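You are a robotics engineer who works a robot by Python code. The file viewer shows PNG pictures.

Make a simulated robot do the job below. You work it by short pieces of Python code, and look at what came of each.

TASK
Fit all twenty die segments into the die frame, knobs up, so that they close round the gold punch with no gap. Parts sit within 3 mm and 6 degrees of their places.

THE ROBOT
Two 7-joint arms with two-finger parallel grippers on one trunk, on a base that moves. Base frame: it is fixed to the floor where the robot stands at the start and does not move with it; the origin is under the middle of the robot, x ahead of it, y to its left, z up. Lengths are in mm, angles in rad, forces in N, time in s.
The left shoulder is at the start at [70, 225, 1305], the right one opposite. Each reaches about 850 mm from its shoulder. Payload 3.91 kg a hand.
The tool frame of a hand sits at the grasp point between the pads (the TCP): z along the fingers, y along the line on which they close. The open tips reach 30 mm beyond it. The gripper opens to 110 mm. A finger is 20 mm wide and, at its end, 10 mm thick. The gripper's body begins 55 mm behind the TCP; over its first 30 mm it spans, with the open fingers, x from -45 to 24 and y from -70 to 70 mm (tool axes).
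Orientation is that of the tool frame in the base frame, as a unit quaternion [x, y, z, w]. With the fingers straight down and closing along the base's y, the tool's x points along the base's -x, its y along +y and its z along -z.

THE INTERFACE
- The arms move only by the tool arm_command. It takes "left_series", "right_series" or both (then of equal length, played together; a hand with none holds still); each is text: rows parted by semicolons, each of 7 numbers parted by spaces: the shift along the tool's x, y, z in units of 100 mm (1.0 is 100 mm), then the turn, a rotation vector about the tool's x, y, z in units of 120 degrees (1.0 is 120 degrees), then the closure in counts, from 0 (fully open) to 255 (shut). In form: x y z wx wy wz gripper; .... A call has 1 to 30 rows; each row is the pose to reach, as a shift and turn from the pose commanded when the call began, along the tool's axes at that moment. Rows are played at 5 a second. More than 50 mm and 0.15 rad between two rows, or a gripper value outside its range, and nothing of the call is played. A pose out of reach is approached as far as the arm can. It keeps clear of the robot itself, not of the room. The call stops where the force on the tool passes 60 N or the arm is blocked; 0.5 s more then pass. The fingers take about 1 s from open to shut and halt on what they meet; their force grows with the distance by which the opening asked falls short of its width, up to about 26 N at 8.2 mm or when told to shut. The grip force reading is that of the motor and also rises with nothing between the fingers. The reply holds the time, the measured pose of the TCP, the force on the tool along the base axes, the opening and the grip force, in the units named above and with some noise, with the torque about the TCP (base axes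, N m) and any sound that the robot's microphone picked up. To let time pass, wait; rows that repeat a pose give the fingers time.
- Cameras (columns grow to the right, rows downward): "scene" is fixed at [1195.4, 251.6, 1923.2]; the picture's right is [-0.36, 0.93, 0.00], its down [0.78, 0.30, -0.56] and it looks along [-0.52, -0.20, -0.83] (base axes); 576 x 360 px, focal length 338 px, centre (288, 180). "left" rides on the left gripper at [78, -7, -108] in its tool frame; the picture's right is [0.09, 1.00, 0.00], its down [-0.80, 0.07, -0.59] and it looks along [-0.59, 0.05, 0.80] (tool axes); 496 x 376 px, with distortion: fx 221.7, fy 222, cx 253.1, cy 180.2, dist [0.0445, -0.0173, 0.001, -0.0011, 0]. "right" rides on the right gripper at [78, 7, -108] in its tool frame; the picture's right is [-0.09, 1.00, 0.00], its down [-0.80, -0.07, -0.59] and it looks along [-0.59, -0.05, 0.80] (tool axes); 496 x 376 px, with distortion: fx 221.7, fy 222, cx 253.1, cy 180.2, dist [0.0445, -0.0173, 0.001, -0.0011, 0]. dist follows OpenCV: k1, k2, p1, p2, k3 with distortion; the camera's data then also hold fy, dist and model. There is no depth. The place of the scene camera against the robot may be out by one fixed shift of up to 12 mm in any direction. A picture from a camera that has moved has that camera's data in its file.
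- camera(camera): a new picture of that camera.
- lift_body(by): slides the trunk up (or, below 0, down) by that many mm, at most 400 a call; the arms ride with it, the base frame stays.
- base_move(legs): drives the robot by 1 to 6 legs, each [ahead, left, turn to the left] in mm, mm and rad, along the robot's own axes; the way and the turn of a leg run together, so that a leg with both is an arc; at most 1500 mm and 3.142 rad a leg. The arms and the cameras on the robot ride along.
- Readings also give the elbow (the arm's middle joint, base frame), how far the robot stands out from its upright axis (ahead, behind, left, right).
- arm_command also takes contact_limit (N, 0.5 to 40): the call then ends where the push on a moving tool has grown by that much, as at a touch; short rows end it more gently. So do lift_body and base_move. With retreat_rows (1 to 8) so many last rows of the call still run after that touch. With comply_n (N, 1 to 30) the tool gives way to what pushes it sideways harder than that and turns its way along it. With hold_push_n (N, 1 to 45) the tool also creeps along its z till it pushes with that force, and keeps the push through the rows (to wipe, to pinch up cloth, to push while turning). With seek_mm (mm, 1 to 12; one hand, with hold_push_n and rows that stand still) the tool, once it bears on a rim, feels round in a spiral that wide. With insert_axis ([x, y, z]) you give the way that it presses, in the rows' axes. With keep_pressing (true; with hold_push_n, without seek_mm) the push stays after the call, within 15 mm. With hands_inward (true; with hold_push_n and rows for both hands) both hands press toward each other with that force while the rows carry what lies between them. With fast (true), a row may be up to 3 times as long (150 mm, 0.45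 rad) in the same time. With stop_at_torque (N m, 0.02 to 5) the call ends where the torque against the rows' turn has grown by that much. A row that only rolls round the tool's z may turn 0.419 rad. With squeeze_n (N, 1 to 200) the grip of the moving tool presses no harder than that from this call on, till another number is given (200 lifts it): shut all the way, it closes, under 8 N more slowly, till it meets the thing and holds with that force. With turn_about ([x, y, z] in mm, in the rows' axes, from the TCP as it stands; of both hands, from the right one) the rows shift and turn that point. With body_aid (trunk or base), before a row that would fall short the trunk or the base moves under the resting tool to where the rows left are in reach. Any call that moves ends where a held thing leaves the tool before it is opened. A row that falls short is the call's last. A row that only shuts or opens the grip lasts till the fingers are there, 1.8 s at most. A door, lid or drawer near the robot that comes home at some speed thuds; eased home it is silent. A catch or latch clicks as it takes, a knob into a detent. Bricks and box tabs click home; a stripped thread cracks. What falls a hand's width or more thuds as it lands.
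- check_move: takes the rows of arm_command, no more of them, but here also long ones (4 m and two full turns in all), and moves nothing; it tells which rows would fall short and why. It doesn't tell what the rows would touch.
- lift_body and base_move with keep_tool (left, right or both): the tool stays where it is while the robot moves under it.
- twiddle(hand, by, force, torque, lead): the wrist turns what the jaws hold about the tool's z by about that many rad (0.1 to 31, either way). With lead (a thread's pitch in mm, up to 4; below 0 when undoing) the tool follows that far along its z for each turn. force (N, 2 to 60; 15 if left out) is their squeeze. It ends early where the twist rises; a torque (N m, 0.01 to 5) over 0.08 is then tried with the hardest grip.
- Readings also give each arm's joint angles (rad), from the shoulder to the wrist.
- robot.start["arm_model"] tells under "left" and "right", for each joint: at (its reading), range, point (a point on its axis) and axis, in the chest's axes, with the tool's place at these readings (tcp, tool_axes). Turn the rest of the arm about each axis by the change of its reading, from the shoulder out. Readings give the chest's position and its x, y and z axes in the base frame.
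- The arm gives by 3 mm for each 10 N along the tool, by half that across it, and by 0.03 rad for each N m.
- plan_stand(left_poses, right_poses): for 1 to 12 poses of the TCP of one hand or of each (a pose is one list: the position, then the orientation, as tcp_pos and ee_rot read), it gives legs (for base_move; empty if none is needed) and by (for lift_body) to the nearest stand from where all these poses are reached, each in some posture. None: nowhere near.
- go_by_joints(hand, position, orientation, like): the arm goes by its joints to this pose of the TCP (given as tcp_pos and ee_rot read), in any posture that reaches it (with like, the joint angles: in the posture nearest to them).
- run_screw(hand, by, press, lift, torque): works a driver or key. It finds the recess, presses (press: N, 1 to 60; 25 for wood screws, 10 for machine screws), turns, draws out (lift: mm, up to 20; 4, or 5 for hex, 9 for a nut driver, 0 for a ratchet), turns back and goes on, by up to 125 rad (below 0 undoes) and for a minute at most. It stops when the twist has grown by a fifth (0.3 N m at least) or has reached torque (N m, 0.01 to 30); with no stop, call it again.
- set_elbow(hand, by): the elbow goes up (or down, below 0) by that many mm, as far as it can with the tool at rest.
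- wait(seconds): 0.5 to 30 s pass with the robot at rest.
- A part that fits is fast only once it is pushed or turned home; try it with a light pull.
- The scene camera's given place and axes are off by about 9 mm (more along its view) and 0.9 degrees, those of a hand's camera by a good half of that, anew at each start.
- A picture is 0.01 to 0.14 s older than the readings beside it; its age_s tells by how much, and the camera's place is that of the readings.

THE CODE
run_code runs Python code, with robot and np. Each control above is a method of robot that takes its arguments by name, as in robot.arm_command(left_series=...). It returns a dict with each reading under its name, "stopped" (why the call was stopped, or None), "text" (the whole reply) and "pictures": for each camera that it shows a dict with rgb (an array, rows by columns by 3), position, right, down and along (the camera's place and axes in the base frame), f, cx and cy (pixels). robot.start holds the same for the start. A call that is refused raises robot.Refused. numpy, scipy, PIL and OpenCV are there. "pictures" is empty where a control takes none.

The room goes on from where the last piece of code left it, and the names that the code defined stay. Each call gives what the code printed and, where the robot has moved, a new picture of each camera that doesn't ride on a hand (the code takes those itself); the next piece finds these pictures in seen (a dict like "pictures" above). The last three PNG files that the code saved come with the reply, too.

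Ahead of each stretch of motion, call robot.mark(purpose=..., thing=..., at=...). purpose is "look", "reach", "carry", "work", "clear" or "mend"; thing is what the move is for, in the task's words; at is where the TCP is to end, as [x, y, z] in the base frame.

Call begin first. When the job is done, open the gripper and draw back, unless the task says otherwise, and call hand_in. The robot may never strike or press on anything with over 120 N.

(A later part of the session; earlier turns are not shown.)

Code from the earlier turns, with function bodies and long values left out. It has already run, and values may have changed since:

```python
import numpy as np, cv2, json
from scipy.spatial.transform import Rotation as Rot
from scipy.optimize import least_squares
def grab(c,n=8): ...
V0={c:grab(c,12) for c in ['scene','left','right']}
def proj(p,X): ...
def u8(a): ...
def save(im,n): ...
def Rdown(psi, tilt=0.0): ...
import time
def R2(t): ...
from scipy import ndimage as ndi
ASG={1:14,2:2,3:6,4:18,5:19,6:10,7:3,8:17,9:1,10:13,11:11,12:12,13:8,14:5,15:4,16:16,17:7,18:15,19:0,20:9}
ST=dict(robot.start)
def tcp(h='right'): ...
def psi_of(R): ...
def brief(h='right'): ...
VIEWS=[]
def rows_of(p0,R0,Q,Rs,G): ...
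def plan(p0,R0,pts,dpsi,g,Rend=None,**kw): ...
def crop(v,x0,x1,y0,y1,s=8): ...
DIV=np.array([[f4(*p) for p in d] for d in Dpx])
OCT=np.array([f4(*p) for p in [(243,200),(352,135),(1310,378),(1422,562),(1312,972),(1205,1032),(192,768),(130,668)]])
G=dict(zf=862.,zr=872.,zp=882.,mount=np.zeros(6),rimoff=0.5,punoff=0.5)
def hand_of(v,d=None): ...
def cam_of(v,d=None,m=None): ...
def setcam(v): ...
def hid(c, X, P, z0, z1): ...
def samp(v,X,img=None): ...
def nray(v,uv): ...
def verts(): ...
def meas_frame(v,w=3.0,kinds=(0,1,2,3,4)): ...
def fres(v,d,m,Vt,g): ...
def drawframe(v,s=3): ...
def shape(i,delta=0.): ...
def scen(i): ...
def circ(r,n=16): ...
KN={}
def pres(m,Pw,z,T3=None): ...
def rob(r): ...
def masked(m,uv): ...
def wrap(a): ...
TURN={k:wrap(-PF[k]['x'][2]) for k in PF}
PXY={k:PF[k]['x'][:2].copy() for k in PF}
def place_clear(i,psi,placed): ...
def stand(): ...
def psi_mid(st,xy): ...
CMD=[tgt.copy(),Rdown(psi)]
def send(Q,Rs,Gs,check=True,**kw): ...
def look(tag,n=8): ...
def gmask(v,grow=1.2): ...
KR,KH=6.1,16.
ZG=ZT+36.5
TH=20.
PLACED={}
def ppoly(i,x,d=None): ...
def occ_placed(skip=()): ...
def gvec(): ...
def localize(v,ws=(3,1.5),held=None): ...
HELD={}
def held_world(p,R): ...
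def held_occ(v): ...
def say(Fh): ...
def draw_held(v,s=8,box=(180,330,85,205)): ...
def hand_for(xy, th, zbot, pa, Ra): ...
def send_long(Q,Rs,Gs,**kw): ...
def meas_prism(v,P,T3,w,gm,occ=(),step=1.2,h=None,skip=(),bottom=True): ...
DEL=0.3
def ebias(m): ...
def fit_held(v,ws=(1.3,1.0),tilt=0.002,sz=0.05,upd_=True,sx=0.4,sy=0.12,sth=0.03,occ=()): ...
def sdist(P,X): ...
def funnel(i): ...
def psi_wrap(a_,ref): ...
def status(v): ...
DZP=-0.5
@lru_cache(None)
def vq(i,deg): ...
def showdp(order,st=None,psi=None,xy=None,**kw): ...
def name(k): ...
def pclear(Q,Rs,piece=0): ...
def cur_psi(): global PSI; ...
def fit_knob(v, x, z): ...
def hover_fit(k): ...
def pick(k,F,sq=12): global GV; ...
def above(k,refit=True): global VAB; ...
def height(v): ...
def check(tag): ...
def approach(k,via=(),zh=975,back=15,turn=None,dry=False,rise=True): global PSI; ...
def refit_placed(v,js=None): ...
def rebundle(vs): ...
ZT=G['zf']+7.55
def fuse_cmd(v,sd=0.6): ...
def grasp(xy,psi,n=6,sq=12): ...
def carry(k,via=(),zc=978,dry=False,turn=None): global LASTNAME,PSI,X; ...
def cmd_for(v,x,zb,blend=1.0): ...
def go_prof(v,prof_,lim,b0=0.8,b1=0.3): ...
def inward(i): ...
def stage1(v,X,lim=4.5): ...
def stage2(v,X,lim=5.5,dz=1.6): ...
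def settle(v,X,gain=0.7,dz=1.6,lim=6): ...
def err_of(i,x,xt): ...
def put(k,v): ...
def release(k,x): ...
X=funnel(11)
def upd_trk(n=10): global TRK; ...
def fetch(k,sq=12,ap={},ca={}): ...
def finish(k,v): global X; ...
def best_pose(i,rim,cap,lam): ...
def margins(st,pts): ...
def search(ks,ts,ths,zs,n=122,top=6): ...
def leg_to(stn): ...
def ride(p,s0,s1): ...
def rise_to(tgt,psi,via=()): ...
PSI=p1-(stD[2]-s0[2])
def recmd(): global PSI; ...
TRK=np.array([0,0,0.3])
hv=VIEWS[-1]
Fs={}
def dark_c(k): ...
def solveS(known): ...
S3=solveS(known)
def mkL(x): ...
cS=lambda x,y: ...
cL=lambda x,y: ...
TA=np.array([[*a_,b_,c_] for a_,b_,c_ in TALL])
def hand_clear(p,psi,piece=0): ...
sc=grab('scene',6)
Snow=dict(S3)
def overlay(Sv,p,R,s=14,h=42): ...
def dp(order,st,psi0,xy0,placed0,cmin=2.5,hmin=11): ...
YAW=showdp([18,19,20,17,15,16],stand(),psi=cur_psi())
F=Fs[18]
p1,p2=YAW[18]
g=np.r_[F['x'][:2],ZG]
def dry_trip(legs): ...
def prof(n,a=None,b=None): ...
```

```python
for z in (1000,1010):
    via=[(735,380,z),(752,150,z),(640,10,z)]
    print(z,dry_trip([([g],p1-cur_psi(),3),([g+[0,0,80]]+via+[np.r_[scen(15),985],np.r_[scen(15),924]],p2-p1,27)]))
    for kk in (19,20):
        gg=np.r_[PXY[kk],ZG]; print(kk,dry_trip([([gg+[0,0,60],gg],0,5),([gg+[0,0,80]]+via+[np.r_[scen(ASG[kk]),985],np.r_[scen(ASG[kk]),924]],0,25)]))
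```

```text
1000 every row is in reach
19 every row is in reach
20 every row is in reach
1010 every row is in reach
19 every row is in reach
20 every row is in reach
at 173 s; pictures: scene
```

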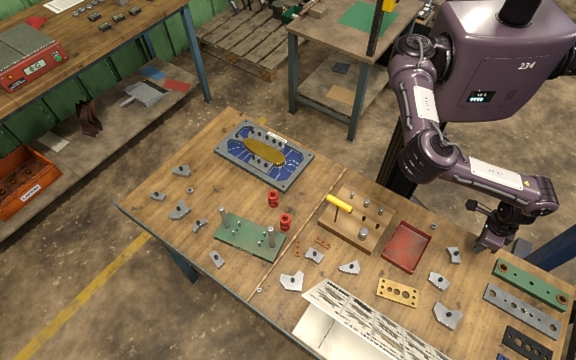

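```python
def carry(k,via=(),zc=980,dry=False,turn=None,up=0,cmin=10):
    global PSI,X,LASTNAME
    i=ASG[k]; X=funnel(i); zb=G['zp']+4.0+up
    pa,Ra=CMD[0],CMD[1]; t,Rp,th0=held_world(pa,Ra); d=psi_wrap(X[0][2]-th0,YAW[k][1]-cur_psi())
    tgt,_=hand_for(X[0][:2],X[0][2],zb,pa,Ra); tgt=tgt-TRK
    pts=[np.r_[pa[:2],min(via[0][2],1000) if via else zc]]+[np.array(p,float) for p in via]+[np.r_[tgt[:2],zc+up*0.6],tgt+[0,0,1.2]]
    for n_ in range(8,60):
        tr=turn or (1.6/n_,1-2.0/n_)
        Q,Rs,Gs=plan(CMD[0],CMD[1],pts,d,255,rad=[35]+[80]*len(via)+[15],turn=tr,n=n_)
        st_=np.abs(wrap(np.diff([psi_of(CMD[1])]+[psi_of(R) for R in Rs])))
        if st_.max()<=0.147 and np.linalg.norm(np.diff(np.vstack([CMD[0],Q]),axis=0),axis=1).max()<=(48.5 if n_>20 else 42): break
    Q=np.vstack([Q,tgt]); Rs=Rs+[Rs[-1]]; Gs=np.r_[Gs,255]
    dk=999; c=999
    Qa=np.vstack([CMD[0],Q]); ps=np.unwrap([psi_of(R) for R in [CMD[1]]+Rs]); u=np.linspace(0,len(Q),4*len(Q)+1)
    for s_ in u:
        q=np.array([np.interp(s_,np.arange(len(Qa)),Qa[:,a_]) for a_ in range(3)]); p_=np.interp(s_,np.arange(len(Qa)),ps); R=Rdown(p_)
        t,Rp,th=held_world(q,R); P=ppoly(i,np.r_[t[:2],th]); c=min(c,hand_clear(q,p_))
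        if s_>0.5: c=min(c,np.hypot(np.maximum(0,sdist(P,TA[:,:2])-TA[:,2]),np.maximum(0,t[2]-TH-TA[:,3])).min())
        for xy,zt in [(x[:2],G['zf']+36.) for x in PLACED.values()]+[(PXY[kk],ZT+16.5) for kk in PXY if ASG[kk] not in PLACED and kk!=k]:
            dk=min(dk,np.hypot(max(0,sdist(P,xy[None])[0]-6.5),max(0,t[2]-TH-zt)))
    print('carry rows',len(Q),'turn',round(np.degrees(d)),'clear',round(c,1),'knobs',round(dk,1),'fingers',round(place_clear(i,cur_psi()+d,PLACED),1))
    if dry: return Q,Rs,Gs
    assert c>cmin and dk>1.5
    ii=np.unique(np.round(np.linspace(0,len(Q)-1,min(30,len(Q)))).astype(int))
    t_=robot.check_move(right_series=rows_of(CMD[0],CMD[1],Q[ii],[Rs[q] for q in ii],Gs[ii]))['text']; assert 'every row' in t_,t_
    LASTNAME=name(k); robot.mark(purpose='carry',thing=LASTNAME,at=[*scen(i).round().tolist(),925])
    p_=cur_psi(); r=send_long(Q,Rs,Gs); PSI=p_+d; brief(); return r
def send_long(Q,Rs,Gs,**kw):
    n=len(Q); cuts=[0,n] if n<=30 else [0,min(30,n-3),n]
    for a_,b_ in zip(cuts,cuts[1:]):
        r=send(Q[a_:b_],Rs[a_:b_],Gs[a_:b_],**kw)
        if r['stopped']: raise RuntimeError(r['stopped'])
    return r
VIA=[(738,380,1010),(756,140,1010),(640,10,1010)]
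YAW[18]=(cur_psi(),cur_psi()+YAW[18][1]-YAW[18][0])
Fq=pick(18,F); assert np.abs(Fq['y'][:2]).max()<1.6
r=carry(18,via=VIA,up=16)
v=look('high15'); 
for w_ in (6,3): meas_frame(v,w_)
print(localize(v,ws=(6,4,3,1.5),held=held_occ(v))); status(v); save(drawframe(v),'r.png')
```

```text
t 175.8 stopped None tcp [625.2 588.8 912.4] psi 76.8 lean [ 0.0022 -0.0059] F [0.6, -0.1, 0.4] gap 12.4 gf 11.1 q [ 1.4   0.24 -1.99  1.57 -1.12 -0.17  1.96] chest z 1364.6
held shift [ 0.62  0.33 -0.  ] deg [0.02 0.   0.73] n 128 / 131 med 0.15 inl 0.91 sd [0.09 0.08] 0.16
e0b n18 f0.41 -0.34(0.06) s41 | e0t n4 f0.41 -0.14(0.03) s60 | e1b n22 f0.22 -0.19(0.09) s33 | e1t n20 f0.22 -0.10(0.18) s73 | e2b n25 f0.17 -0.29(0.10) s13 | e2t n26 f0.17 +0.08(0.16) s55 | e3t n7 f-0.51 +0.18(0.05) s20 | e4t n2 f-0.53 -0.00(0.00) s66 | e5t n4 f-0.44 +0.05(0.08) s18
in hand [ 1.03  0.48 36.14] before [ 0.41 -0.54 36.15] loc None track [-0.48  0.75  0.  ]
  funnel [-0.65  2.36] 0.93 {'punch': 1.8, 14: 1.79}
  funnel [0.27 1.16] 0.0 {'punch': 0.65, 14: 0.76, 'rim': 0.66}
  funnel [0.14 0.36] 0.28 {'punch': 0.37, 14: 0.12, 'rim': 0.67}
carry rows 25 turn -35 clear 24.2 knobs 11.9 fingers 3.4
t 181.9 stopped None tcp [410.8 -64.3 969.2] psi 42.1 lean [-0.0007  0.0019] F [0.2, 0.1, -1.0] gap 12.4 gf 10.9 q [ 0.96  2.47 -2.19  1.98 -0.48  0.1   0.64] chest z 1365.4
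(157, 0.041, array([-0.32,  0.8 , -0.23]), array([0.13, 0.16, 0.13]))
piece off [0.63 4.11] deg 1.28 underside above floor 43.91 tilt [-0.0011 -0.0075] {'punch': 1.32, 14: 3.96, 'rim': -0.07} | track [1.33 1.7  0.62] [1.2 1.5 6.1]
at 182 s; pictures: scene, g.png, r.png
```

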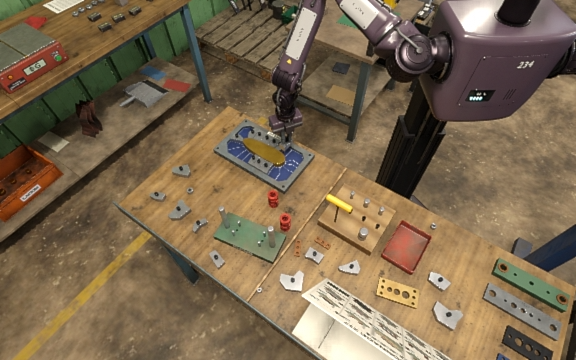

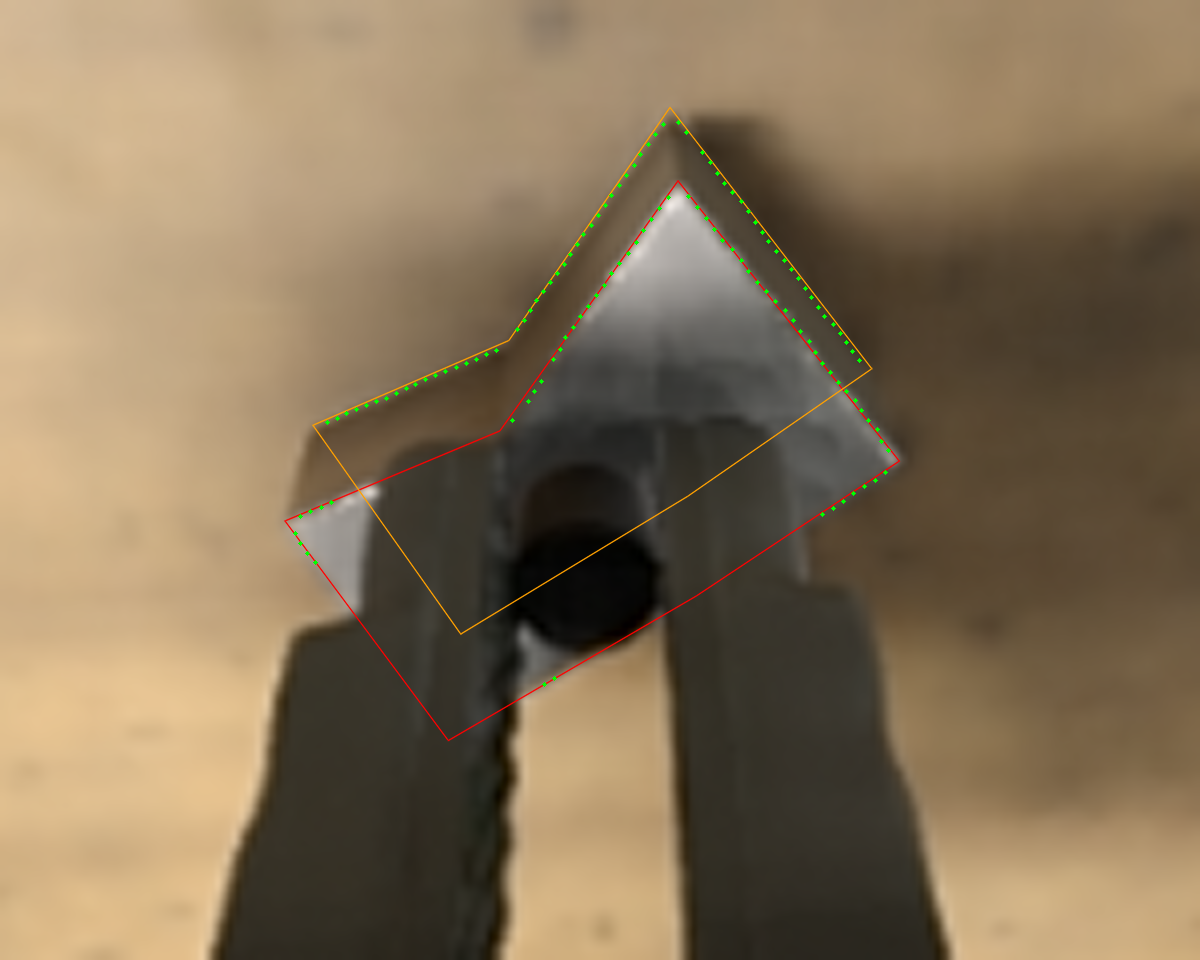

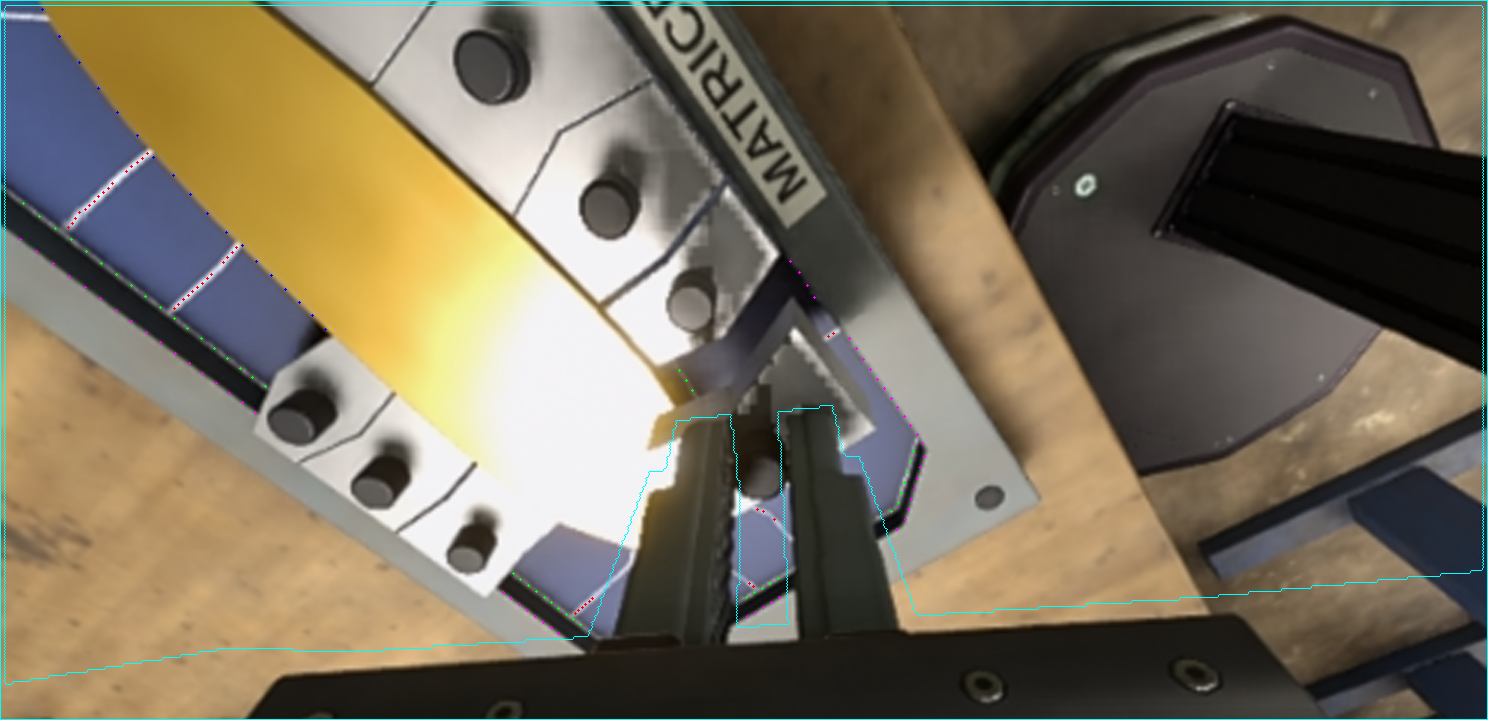

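```python
def mray(v,m):
    m['nn']=nray(v,m['uv']); return m
def at_pose(m,c,R): return dict(m,c=c,r=m['nn']@R.T)
ex=(OCT[2]-OCT[1]); ex/=np.linalg.norm(ex); ey=np.array([-ex[1],ex[0]]); ey*=np.sign(ey[0])
def rect(u): return np.array([a_*ex+b_*ey for a_,b_ in ((u[0],u[2]),(u[1],u[2]),(u[1],u[3]),(u[0],u[3]))])
RU=np.array([(OCT@ex).min()-26,(OCT@ex).max()+26,(OCT@ey).max()+26,(OCT@ey).min()-26])
def meas_rect(v,w):
    T3=(np.eye(3),np.array([0,0,G['zr']])); m=meas_prism(v,rect(RU),T3,w,gmask(v),occ=v.get('occ',[])+[(DIV[:,2],G['zf'],G['zp'])],step=5,bottom=False)
    return None if m is None else mray(v,m)
good=[w for w in VIEWS if w['cam']=='right' and w.get('fm') is not None and len(w['fm']['si'])>200]
for w in good: setcam(w)
T3r=(np.eye(3),np.array([0,0,G['zr']]))
for w_ in (5,2,1.2):
    ms=[m for m in (meas_rect(w,w_) for w in good) if m]
    s=least_squares(lambda u:np.concatenate([rob((pres(m,rect(u[:4]),0.,T3r)-u[4]*(m['f']>0)*m['ppm'])/(0.3*w_)) for m in ms]),np.r_[RU,0]); RU=s.x[:4]; RB=s.x[4]
r_=np.concatenate([(pres(m,rect(RU),0.,T3r)-RB*(m['f']>0)*m['ppm']) for m in ms]); print(RU-[(OCT@ex).min(),(OCT@ex).max(),(OCT@ey).max(),(OCT@ey).min()],RB,np.median(np.abs(r_)),len(r_))
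ZPT=lambda:G['zf']+TH+DZP
def meas_seam(v,j,gm,occ,w=1.6):
    k=(j+1)%20; A_=ppoly(j,PLACED[j])[-3:][::-1]; B_=ppoly(k,PLACED[k])[:3]; M=(A_+B_)/2; out=[]
    for s_ in (0,1):
        a_,b_=M[s_],M[s_+1]; Ln=np.linalg.norm(b_-a_); e=(b_-a_)/Ln; n=np.array([-e[1],e[0]])
        X_=np.c_[a_+e*np.linspace(3,Ln-3,max(2,int(Ln/2.5)))[:,None],np.full(max(2,int(Ln/2.5)),ZPT())]; N=np.r_[n,0]
        uv0=proj(v,X_); dn=proj(v,X_+N)-uv0; de=proj(v,X_+np.r_[e,0])-uv0; de/=np.linalg.norm(de,axis=1,keepdims=True)+1e-9
        ppm=np.maximum(np.abs(dn[:,0]*de[:,1]-dn[:,1]*de[:,0]),1e-3); t=np.linspace(-3.2,3.2,41)
        XX=X_[:,None]+N*(t[None]/ppm[:,None])[...,None]; I,uv=samp(v,XX); bad=masked(gm,uv).any(1)|(ppm<0.4)
        for P,z0,z1 in occ: bad|=hid(v['position'],XX[:,::10],P,max(z0,ZPT()+.5),max(z1,ZPT()+.6)).any(1)
        for q in np.nonzero(~bad)[0]:
            s2=ndi.gaussian_filter1d(I[q].mean(1),0.6/0.16,order=2,mode='nearest')/0.16**2; kk=np.argmax(s2[8:-8])+8
            if s2[kk]>14 and 8<kk<32:
                o=t[kk]+0.16*0.5*(s2[kk-1]-s2[kk+1])/(s2[kk-1]-2*s2[kk]+s2[kk+1]); out.append((s_,ppm[q],*proj(v,X_[q]+N*o/ppm[q])))
    if len(out)<3: return None
    out=np.array(out); return dict(j=j,s=out[:,0].astype(int),ppm=out[:,1],uv=out[:,2:],nn=nray(v,out[:,2:]))
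def meas_knob(v,j,gm,occ):
    c=v['position']; kn=PLACED[j][:2]+KN.get(j,0); u=kn-c[:2]; a0=np.arctan2(u[1],u[0]); z=ZPT()+KH-0.5; out=[]
    if np.linalg.norm(u)/(c[2]-z)>1.1: return None
    for a_ in a0+np.radians(np.arange(-90,91,12)):
        n=np.array([np.cos(a_),np.sin(a_)]); rr=np.linspace(4.6,8.6,41); X_=np.c_[kn+rr[:,None]*n,np.full(41,z)]; I,uv=samp(v,X_)
        if masked(gm,uv).any() or any(hid(c,X_[::10],P,max(z0,z+1),max(z1,z+1.1)).any() for P,z0,z1 in occ): continue
        g=np.gradient(ndi.gaussian_filter1d(I[:,0],3)); k=np.argmax(g[4:-4])+4
        if g[k]>2.0 and 4<k<36: out.append(uv[k])
    if len(out)<9: return None
    return dict(j=j,uv=np.array(out),nn=nray(v,np.array(out)),z=z)
def joint(v,held=None,sp=0.3,passes=2,loose=()):
    ps=np.r_[[0.6]*3,[0.0012]*3]; gm=gmask(v); ho=[held] if held else []; P_0={j:x.copy() for j,x in PLACED.items()}; keep=dict(P_0); js=list(PLACED); Vt=verts(); g=gvec(); base={j:shape(j,DEL) for j in js}
    for it in range(passes):
        v['occ']=occ_placed()+ho; meas_frame(v,1.5); mr=meas_rect(v,1.2)
        knobs=[(circ(7.5)+x[:2]+KN.get(j,0),ZPT(),ZPT()+16.5) for j,x in PLACED.items()]; pun=[(DIV[:,2],G['zf'],G['zp'])]
        near=[j for j in js if (proj(v,np.r_[PLACED[j][:2],ZPT()])>-40).all()]
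        se=[m for m in (meas_seam(v,j,gm,ho+knobs+pun) for j in near if (j+1)%20 in PLACED) if m]
        kb=[m for m in (meas_knob(v,j,gm,ho) for j in near) if m]; ed=[]
        for j in near:
            n=len(base[j]); skip=[n-1]+([0,1] if (j-1)%20 in PLACED else [])+([n-3,n-2] if (j+1)%20 in PLACED else [])
            m=meas_prism(v,base[j],(Rot.from_euler('z',PLACED[j][2]).as_matrix(),np.r_[PLACED[j][:2],ZPT()]),1.1,gm,occ=occ_placed(skip=(j,))+pun+ho,skip=skip,bottom=False,step=2.5)
            if m: ed.append((j,mray(v,m)))
        act=sorted({m['j'] for m in se}|{(m['j']+1)%20 for m in se}|{m['j'] for m in kb}|{j for j,m in ed}); ix={j:6+3*q for q,j in enumerate(act)}
        def f(u):
            c,R=cam_of(v,u[:6]); out=[u[:6]/ps]; Xp={j:P_0[j]+u[ix[j]:ix[j]+3] for j in act}; Pp={j:base[j]@R2(Xp[j][2]).T+Xp[j][:2] for j in act}
            pl=lambda m,z:(lambda r:c[:2]+r[:,:2]*((z-c[2])/r[:,2])[:,None])(m['nn']@R.T)
            for j in act: s_=0.8 if j in loose else sp; out.append(u[ix[j]:ix[j]+3]/[s_,s_,s_/35])
            if v['fm'] is not None: out.append(rob(fres(v,u[:6],G['mount'],Vt,g)/0.25))
            if mr: out.append(0.5*rob((pres(at_pose(mr,c,R),rect(RU),0.,T3r)-RB*(mr['f']>0)*mr['ppm'])/0.3))
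            for m in se:
                M=(Pp[m['j']][-3:][::-1]+Pp[(m['j']+1)%20][:3])/2; e=np.diff(M,axis=0); e/=np.linalg.norm(e,axis=1,keepdims=True); q=pl(m,ZPT())-M[m['s']]; e=e[m['s']]
                out.append(0.6*rob((q[:,1]*e[:,0]-q[:,0]*e[:,1])*m['ppm']/0.25))
            for m in kb: out.append(0.5*rob((np.linalg.norm(pl(m,m['z'])-Xp[m['j']][:2]-KN.get(m['j'],0),axis=1)-KRF)/0.25))
            for j,m in ed: out.append(0.5*np.minimum(1,m['s']/30)*rob((pres(at_pose(m,c,R),Pp[j],ZPT())-ebias(m))/0.25))
            return np.concatenate(out)
        u0=np.r_[v['d'],np.concatenate([PLACED[j]-P_0[j] for j in act]) if act else []]
        s=least_squares(f,u0,x_scale=np.r_[ps,np.tile([.3,.3,.01],len(act))],max_nfev=12); v['d']=s.x[:6]; setcam(v)
        for j in act: PLACED[j]=P_0[j]+s.x[ix[j]:ix[j]+3]
    sd=np.sqrt(np.diag(np.linalg.inv(s.jac.T@s.jac))); new={j:PLACED[j].copy() for j in act}; PLACED.update(keep)
    v['extra']=[m['uv'] for m in se+kb]+[m['uv'] for j,m in ed]+([mr['uv']] if mr else [])
    return dict(sd=sd[:3],new=new,sds={j:sd[ix[j]:ix[j]+3] for j in act},n=(0 if v['fm'] is None else len(v['fm']['si']),len(mr['j']) if mr else 0,len(se),len(kb),len(ed)))
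KRF=6.4
def drawall(v):
    im=drawframe(v)
    for U in v.get('extra',[]):
        for a_,b_ in U: cv2.circle(im,(int((a_+.5)*3),int((b_+.5)*3)),1,(255,255,0),-1)
    return im
d0=v['d'].copy(); t=time.time(); J=joint(v,held_occ(v)); print(time.time()-t,J['n'],np.round(J['sd'],2),np.round(v['d']-d0,3))
for j,x in J['new'].items(): print(j,np.round(PLACED[j][:2]-scen(j),2),round(np.degrees(PLACED[j][2]),2),'->',np.round(x[:2]-scen(j),2),round(np.degrees(x[2]),2),np.round(J['sds'][j][:2],2))
save(drawall(v),'r.png')
```

```text
[-21.94202998  21.77612312  21.34279107 -22.03635564] 0.46581264413063855 0.2675331418926919 2347
6.348450660705566 (155, 79, 5, 6, 4) [0.11 0.13 0.12] [-0.133 -0.08   0.088  0.001 -0.     0.001]
1 [ 0.31 -0.24] -0.11 -> [ 0.14 -0.28] -0.24 [0.16 0.12]
2 [-0.06 -0.64] 0.35 -> [-0.15 -0.5 ] 0.2 [0.15 0.13]
3 [-0.   -0.55] -0.02 -> [ 0.09 -0.59] 0.14 [0.15 0.1 ]
11 [-0.12  0.05] 0.72 -> [-0.13  0.01] 0.71 [0.29 0.2 ]
12 [-0.47 -0.03] 0.18 -> [-0.12  0.02] -0.19 [0.16 0.15]
13 [-0.59 -0.4 ] 0.46 -> [-0.41 -0.19] 0.16 [0.16 0.14]
14 [0.08 0.52] 1.42 -> [-0.07  0.54] 1.07 [0.17 0.13]
at 182 s; pictures: r.png
```

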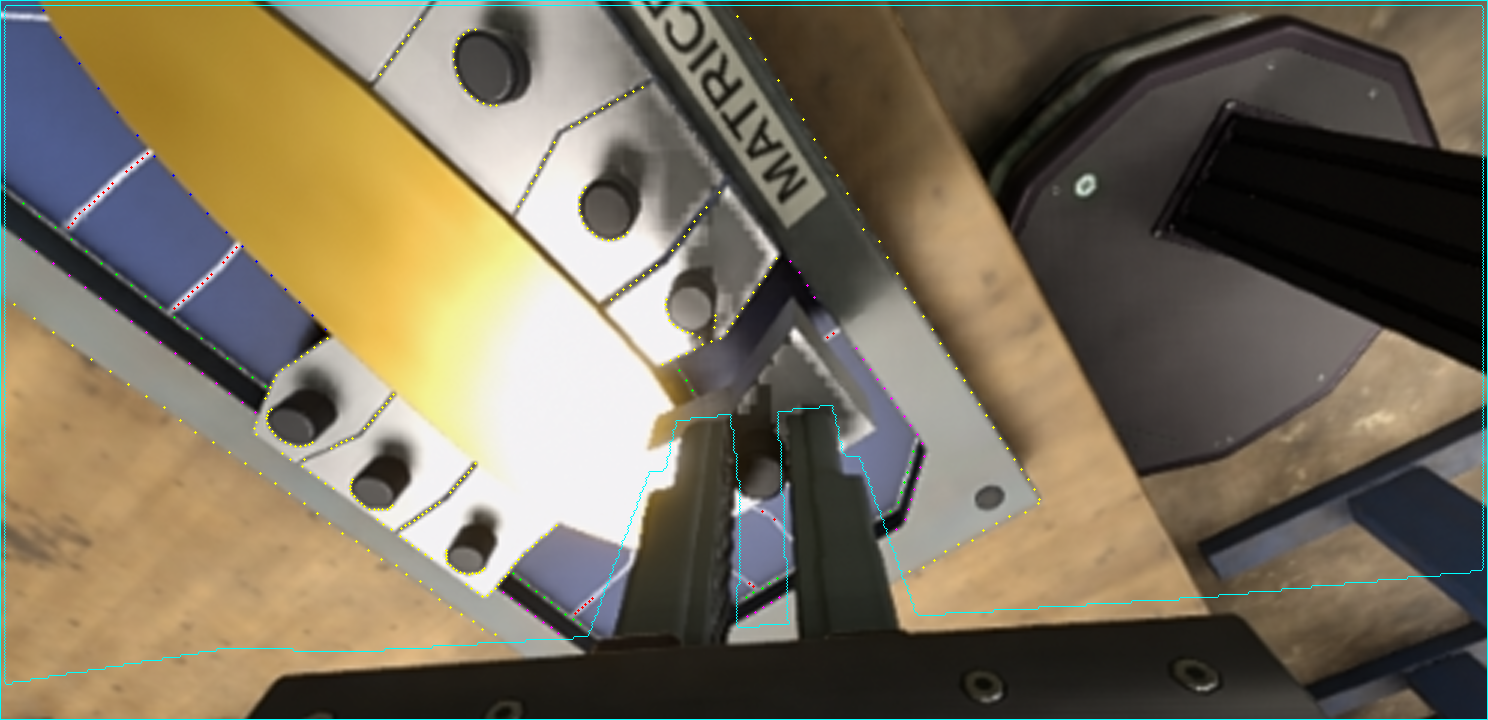

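```python
def above(k,v=None):
    global VAB
    i=ASG[k]; v=v or look('above%d'%i); localize(v,held=held_occ(v)); J=joint(v,held_occ(v)); v['hocc']=held_occ(v); print('landmarks',J['n'],'sd',np.round(J['sd'],2),'d',np.round(v['d'][:3],2))
    for j,x in J['new'].items():
        if j in((i-1)%20,(i+1)%20) or np.linalg.norm(x[:2]-PLACED[j][:2])>0.4: print('  placed',j,np.round(PLACED[j][:2]-scen(j),2),round(np.degrees(PLACED[j][2]),2),'->',np.round(x[:2]-scen(j),2),round(np.degrees(x[2]),2),np.round(J['sds'][j][:2],2))
        PLACED[j]=x
    Fq=fit_held(v,sx=0.2,sy=0.1,sth=0.008); say(Fq); print(Fq['rep']); status(v)
    save(draw_held(v),'m.png'); VAB=v; return v
def check(tag):
    v=look(tag); localize(v,held=held_occ(v)); J=joint(v,held_occ(v),passes=1,loose=((HELD['i']+1)%20,(HELD['i']-1)%20)); v['J']=J; v['hocc']=held_occ(v); print(tag,'F',ST['right_ft_force'],'landmarks',J['n'],np.round(J['sd'],2))
    for j,x in J['new'].items():
        if np.linalg.norm(x[:2]-PLACED[j][:2])>0.45 and J['sds'][j][:2].max()<0.3: print('  moved',j,np.round(PLACED[j][:2]-scen(j),2),'->',np.round(x[:2]-scen(j),2),round(np.degrees(x[2]),2)); PLACED[j]=x
    x=status(v); return v,x
def stage1(v,X,lim=4.5):
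    x1,x2,x3=X; h=height(v); top=[(h-0.7,x1)] if h<32 else [(h-2,x1),(h-7,x1),(31,x1),(27.5,x1)]
    return go_prof(v,top+[(25.2,x1),(23.2,x1),(21,x1),(18.6,x1),(16.2,(x1+x2)/2),(14.3,x2),(13.5,x2)],lim,0.8,0.2)
TRK=np.array([1.1,1.5,0.5])
v=above(18,v)
def upd_trk(n=4):
    global TRK
    T=[hand_of(w)[0]-w['cmd'][0] for w in VIEWS[B0I:] if w['tag'][:3] in('abo','mid','set','hig') or w['tag'][:2]=='in']
    TRK=np.mean(T[-n-2:],0); print('mean track',np.round(TRK,2))
B0I=hv['id']
finish(18,v)
```

```text
landmarks (155, 79, 5, 6, 4) sd [0.11 0.13 0.12] d [-0.46  0.72 -0.14]
  placed 14 [0.08 0.52] 1.42 -> [-0.07  0.54] 1.07 [0.17 0.13]
held shift [-0.2  -0.04 -0.  ] deg [-0.04  0.01 -0.25] n 118 / 130 med 0.24 inl 0.82 sd [0.08 0.06] 0.14
e0b n15 f0.42 -0.22(0.15) s36 | e0t n4 f0.42 -0.28(0.02) s78 | e1b n17 f0.23 -0.04(0.05) s28 | e1t n22 f0.23 -0.36(0.24) s41 | e2b n26 f0.17 -0.10(0.17) s20 | e2t n26 f0.17 -0.34(0.10) s64 | e3t n7 f-0.51 -0.16(0.09) s72 | e4t n1 f-0.53 +0.01(0.00) s99
piece off [0.67 4.15] deg 1.06 underside above floor 44.00 tilt [-0.0011 -0.0073] {'punch': 1.34, 14: 4.03, 'rim': 0.02} | track [1.19 1.62 0.71] [1.7 1.4 6.6]
  funnel [-0.69  2.26] 0.84 {'punch': 1.81, 14: 1.8}
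  funnel [0.23 1.02] -0.0 {'punch': 0.63, 14: 0.78, 'rim': 0.66}
  funnel [0.1  0.32] 0.22 {'punch': 0.4, 14: 0.22, 'rim': 0.66}
mid15 F [0.8, -0.8, -2.9] landmarks (98, 27, 5, 3, 6) [0.11 0.13 0.11]
piece off [0.36 1.59] deg -0.43 underside above floor 12.75 tilt [-0.0077 -0.0032] {'punch': 0.63, 14: 1.15, 'rim': 0.51} | track [ 1.02  2.24 -0.2 ] [-2.3 -5.1 -1. ]
STOPPED stopped in row 7 (right hand): the force on the tool changed by as much as was asked; the commanded pose now lies on the row's line, as far along as the tool got
in15 F [0.3, 1.0, -1.4] landmarks (79, 16, 5, 2, 6) [0.1  0.12 0.11]
piece off [-0.02  0.39] deg 0.08 underside above floor -0.45 tilt [-0.0067 -0.0041] {'punch': 0.56, 14: 0.16, 'rim': 0.56} | track [0.99 1.87 0.6 ] [-1.4 -4.1 -3.4]
held shift [ 0.24 -0.13  0.  ] deg [-0.01  0.01  0.11] n 87 / 130 med 0.13 inl 0.90 sd [0.08 0.07] 0.15
released gap 22.8 F [-0.2, -0.5, -0.3] track [1.06 2.42 0.18]
  placed 15 was [-0.02  0.39] 0.08 seen [-0.28  0.29] 0.34 sd [0.13 0.17] 0.24 n 31
mean track [1.07 1.91 0.37]
at 188 s; pictures: scene, m.png, s.png
```

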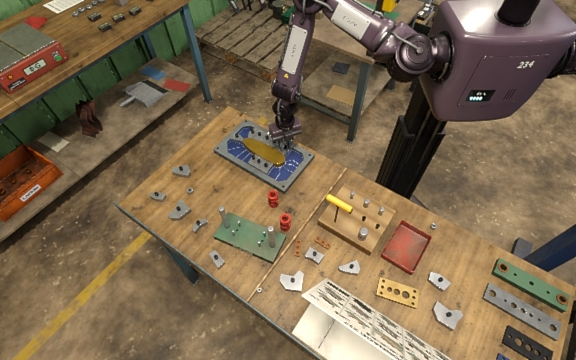

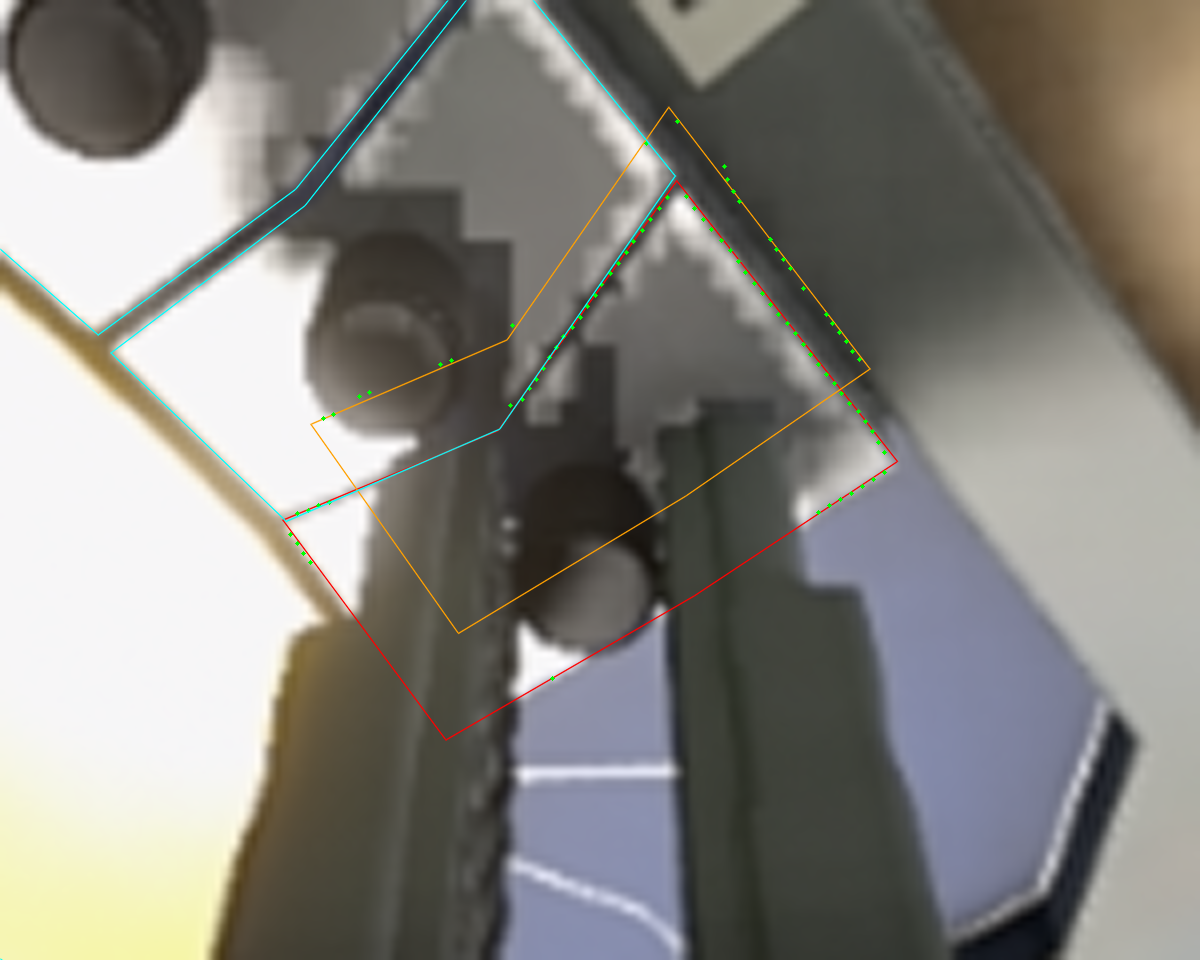

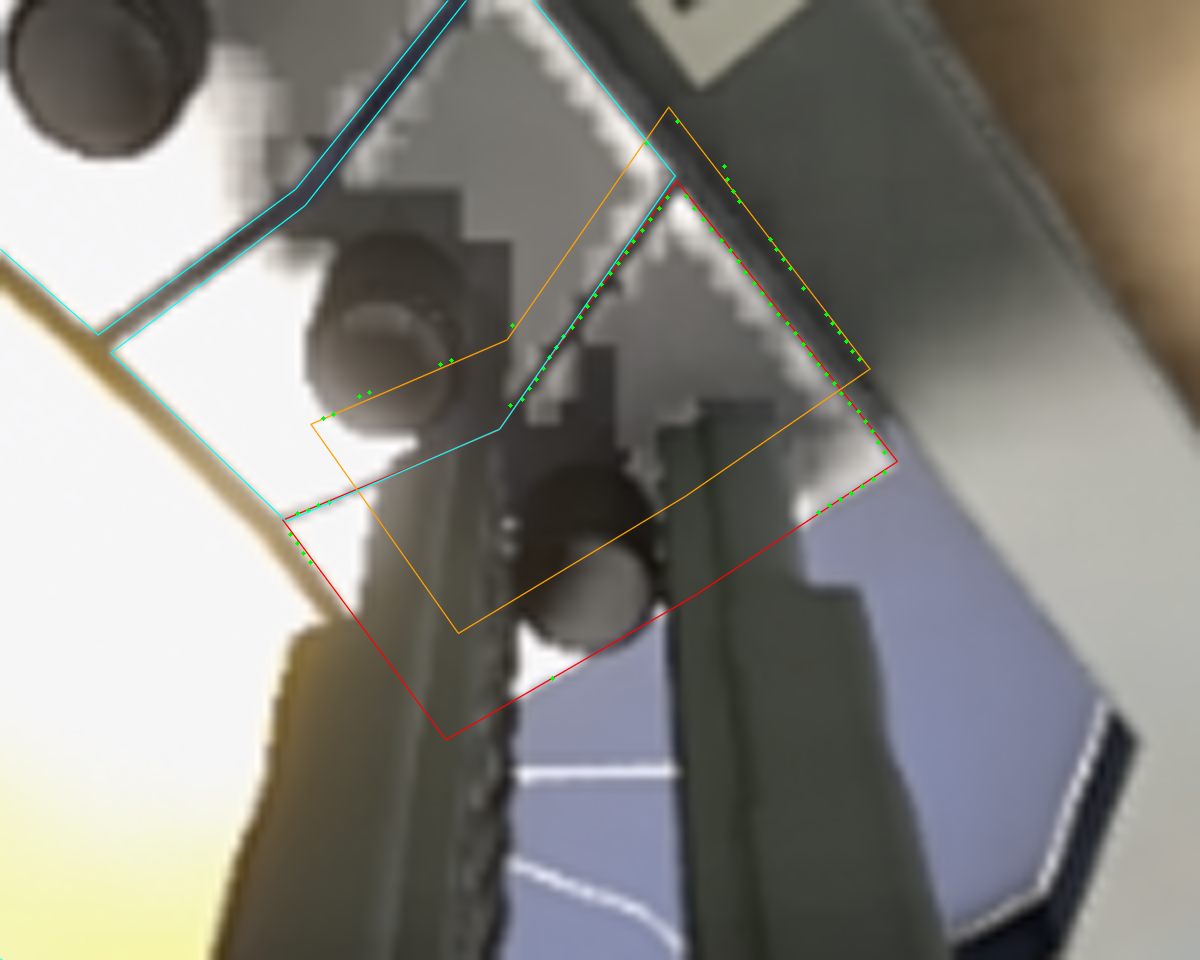

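```python
print(ASG); print(YAW); print(PLACED.keys()); print(TRK, cur_psi())
```

```text
{1: 14, 2: 2, 3: 6, 4: 18, 5: 19, 6: 10, 7: 3, 8: 17, 9: 1, 10: 13, 11: 11, 12: 12, 13: 8, 14: 5, 15: 4, 16: 16, 17: 7, 18: 15, 19: 0, 20: 9}
{18: (np.float64(1.3393080228756074), np.float64(0.7235312328037895)), 19: (np.float64(3.3664882986398657), np.float64(2.0943951023931953)), 20: (np.float64(3.9239487646325375), np.float64(2.356194490192345)), 17: (np.float64(3.766932801554758), np.float64(0.5235987755982988)), 15: (np.float64(0.6328969650438059), np.float64(2.0943951023931953)), 16: (np.float64(0.9406163736853341), np.float64(3.5779249665883754))}
dict_keys([14, 13, 12, 11, 10, 2, 3, 1, 8, 15])
[1.06835439 1.90975826 0.36974922] 0.721290865011484
at 188 s; pictures: none, as the robot has not moved
```

```python
Q,Rs,Gs=approach(19,via=VIA[::-1],dry=True)
print(np.round(Q).tolist())
```

```text
approach rows 27 clear 33.0 turn 152
[[409.0, -69.0, 935.0], [410.0, -68.0, 957.0], [429.0, -62.0, 983.0], [463.0, -50.0, 989.0], [497.0, -39.0, 993.0], [531.0, -27.0, 997.0], [565.0, -15.0, 1001.0], [599.0, -2.0, 1005.0], [631.0, 15.0, 1008.0], [660.0, 36.0, 1009.0], [686.0, 62.0, 1010.0], [710.0, 89.0, 1010.0], [732.0, 119.0, 1010.0], [745.0, 152.0, 1010.0], [751.0, 188.0, 1010.0], [750.0, 224.0, 1010.0], [747.0, 261.0, 1010.0], [744.0, 297.0, 1010.0], [741.0, 333.0, 1010.0], [738.0, 369.0, 1007.0], [734.0, 405.0, 1003.0], [729.0, 441.0, 997.0], [724.0, 476.0, 990.0], [720.0, 506.0, 984.0], [716.0, 527.0, 979.0], [714.0, 541.0, 976.0], [714.0, 547.0, 975.0]]
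at 188 s; pictures: none, as the robot has not moved
```

```python
t_=robot.check_move(right_series=rows_of(CMD[0],CMD[1],Q,Rs,Gs))['text']; print(t_)
if 'every row' in t_:
    v=fetch(19,ap=dict(via=VIA[::-1]),ca=dict(via=VIA))
```

```text
every row is in reach
approach rows 27 clear 33.0 turn 152
t 194.1 stopped None tcp [714.2 550.1 977.6] psi -167.4 lean [ 0.0026 -0.0057] F [0.4, 0.5, -0.2] gap 24.6 gf 0.0 q [ 1.44  0.45 -1.81  1.54 -1.28 -0.11 -0.3 ] chest z 1368.0
hover fit 19 [728.3 551. ] moved [0.1 0.4] turn -73.1 inset 0.36 inl 1.00 (flipped 0.36) n 86 knob [ 0.1  -0.12] 19 loc None
t 196.7 stopped None tcp [726.1 550.4 912.8] psi -166.9 lean [ 0.0042 -0.0015] F [-0.2, 0.4, 1.6] gap 12.6 gf 12.2 q [ 1.36  0.39 -1.89  1.37 -1.14 -0.12 -0.41] chest z 1367.3
held shift [ 0.74 -0.04  0.01] deg [0.03 0.02 0.17] n 163 / 163 med 0.17 inl 0.99 sd [0.07 0.08] 0.12
e0t n6 f-0.67 +0.08(0.02) s62 | e1t n12 f-0.57 -0.18(0.06) s154 | e2b n28 f0.15 -0.08(0.08) s22 | e2t n28 f0.15 -0.30(0.03) s136 | e3b n23 f0.34 -0.29(0.04) s40 | e3t n23 f0.34 -0.09(0.09) s76 | e4b n18 f0.30 -0.29(0.04) s39 | e4t n17 f0.30 -0.10(0.07) s36 | e5t n8 f-0.32 -0.21(0.07) s23
in hand [ 1.51  0.11 36.61] before [ 0.77  0.1  36.6 ] loc None track [0.15 1.85 0.45]
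  funnel [1.29 1.  ] 0.0 {'punch': 1.87, 1: 1.95}
  funnel [0.17 0.84] -0.0 {'punch': 0.74, 1: 1.59, 'rim': 0.75}
  funnel [0.09 0.07] 0.0 {'punch': 0.51, 1: 0.82, 'rim': 0.63}
carry rows 22 turn -73 clear 14.3 knobs 9.0 fingers 7.7
t 202.1 stopped None tcp [520.3 -70.2 954.5] psi 119.8 lean [ 0.0035 -0.002 ] F [0.5, -0.5, -2.1] gap 12.6 gf 12.1 q [ 1.55  2.4  -2.08  1.78 -1.05 -0.09 -0.77] chest z 1367.7
landmarks (46, 57, 6, 7, 7) sd [0.11 0.14 0.17] d [ 0.22  0.35 -0.2 ]
  placed 1 [ 0.14 -0.28] -0.24 -> [-0.03 -0.28] -0.41 [0.17 0.13]
held shift [-0.13 -0.01 -0.01] deg [-0.08  0.03  0.04] n 155 / 161 med 0.22 inl 0.78 sd [0.07 0.06] 0.13
e0t n6 f-0.67 +0.27(0.16) s21 | e1t n11 f-0.57 -0.27(0.08) s127 | e2b n28 f0.15 +0.01(0.12) s51 | e2t n28 f0.15 -0.07(0.15) s69 | e3b n23 f0.34 -0.11(0.06) s53 | e3t n17 f0.34 -0.45(0.20) s30 | e4b n18 f0.30 -0.11(0.04) s42 | e4t n16 f0.30 -0.31(0.27) s49 | e5t n8 f-0.32 +0.44(0.08) s42
piece off [1.69 1.36] deg 0.01 underside above floor 28.75 tilt [-0.0021 -0.0034] {'punch': 2.33, 1: 2.35, 'rim': -0.58} | track [1.42 2.13 1.52] [ 0.4 -2.8 -0.5]
at 202 s; pictures: scene, h.png, g.png, m.png
```

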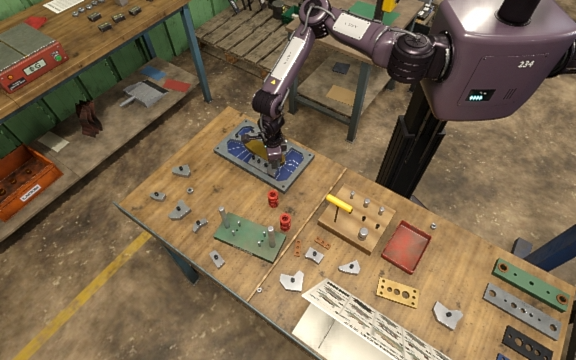

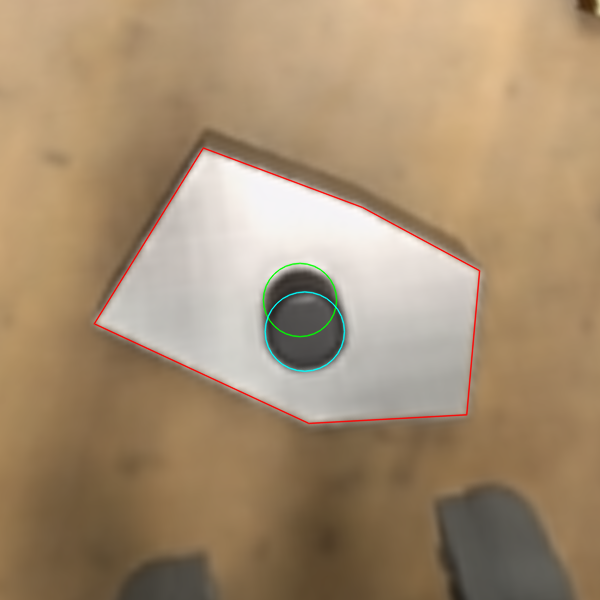

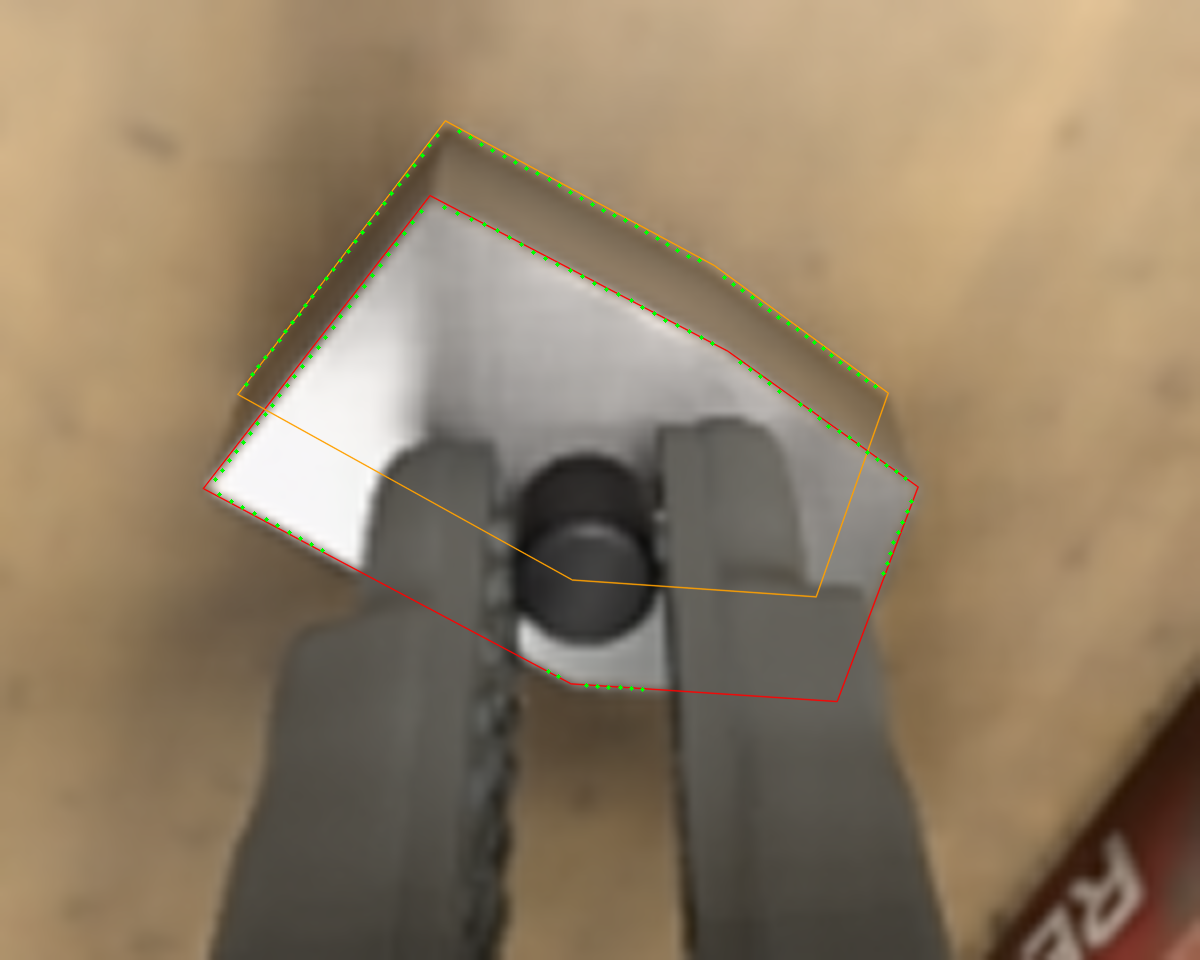

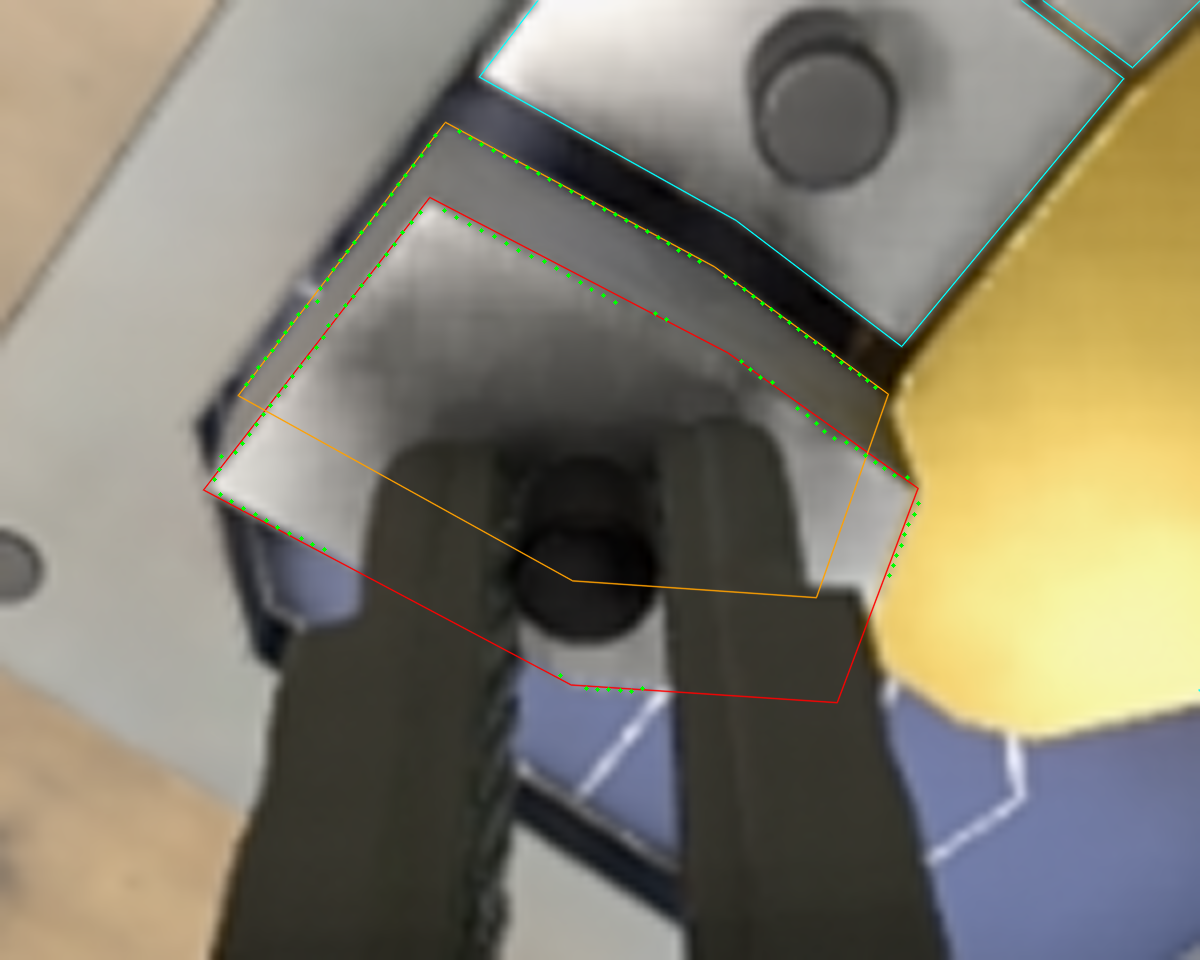

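```python
finish(19,v)
Q,Rs,Gs=approach(20,via=VIA[::-1],dry=True)
print(robot.check_move(right_series=rows_of(CMD[0],CMD[1],Q,Rs,Gs))['text'])
```

```text
funnel [1.3  0.99] -0.05 {'punch': 1.87, 1: 1.95}
  funnel [0.17 0.85] -0.0 {'punch': 0.74, 1: 1.56, 'rim': 0.75}
  funnel [0.1  0.07] -0.0 {'punch': 0.51, 1: 0.78, 'rim': 0.62}
mid0 F [-0.6, -0.6, -3.3] landmarks (44, 53, 6, 5, 7) [0.09 0.13 0.14]
piece off [0.33 1.3 ] deg 0.03 underside above floor 14.41 tilt [-0.0019 -0.0039] {'punch': 0.98, 1: 2.02, 'rim': 0.71} | track [1.31 2.38 1.51] [ 0.8 -2.6  0. ]
in0 F [1.2, -0.2, 2.2] landmarks (40, 49, 5, 3, 7) [0.08 0.13 0.14]
piece off [0.02 0.51] deg 0.06 underside above floor 0.12 tilt [-0.0016 -0.0023] {'punch': 0.51, 1: 1.17, 'rim': 0.8} | track [1.1  2.59 2.54] [-0.8 -2.3  1. ]
held shift [ 0.05 -0.01  0.  ] deg [-0.02  0.06 -0.06] n 125 / 161 med 0.14 inl 0.90 sd [0.07 0.07] 0.13
released gap 18.8 F [0.1, -0.4, 0.5] track [0.72 2.31 2.82]
  placed 0 was [0.02 0.51] 0.06 seen [0.04 0.45] -0.01 sd [0.13 0.13] 0.18 n 46
mean track [1.17 2.14 1.11]
approach rows 25 clear 39.6 turn 105
every row is in reach
at 207 s; pictures: scene, m.png, s.png
```

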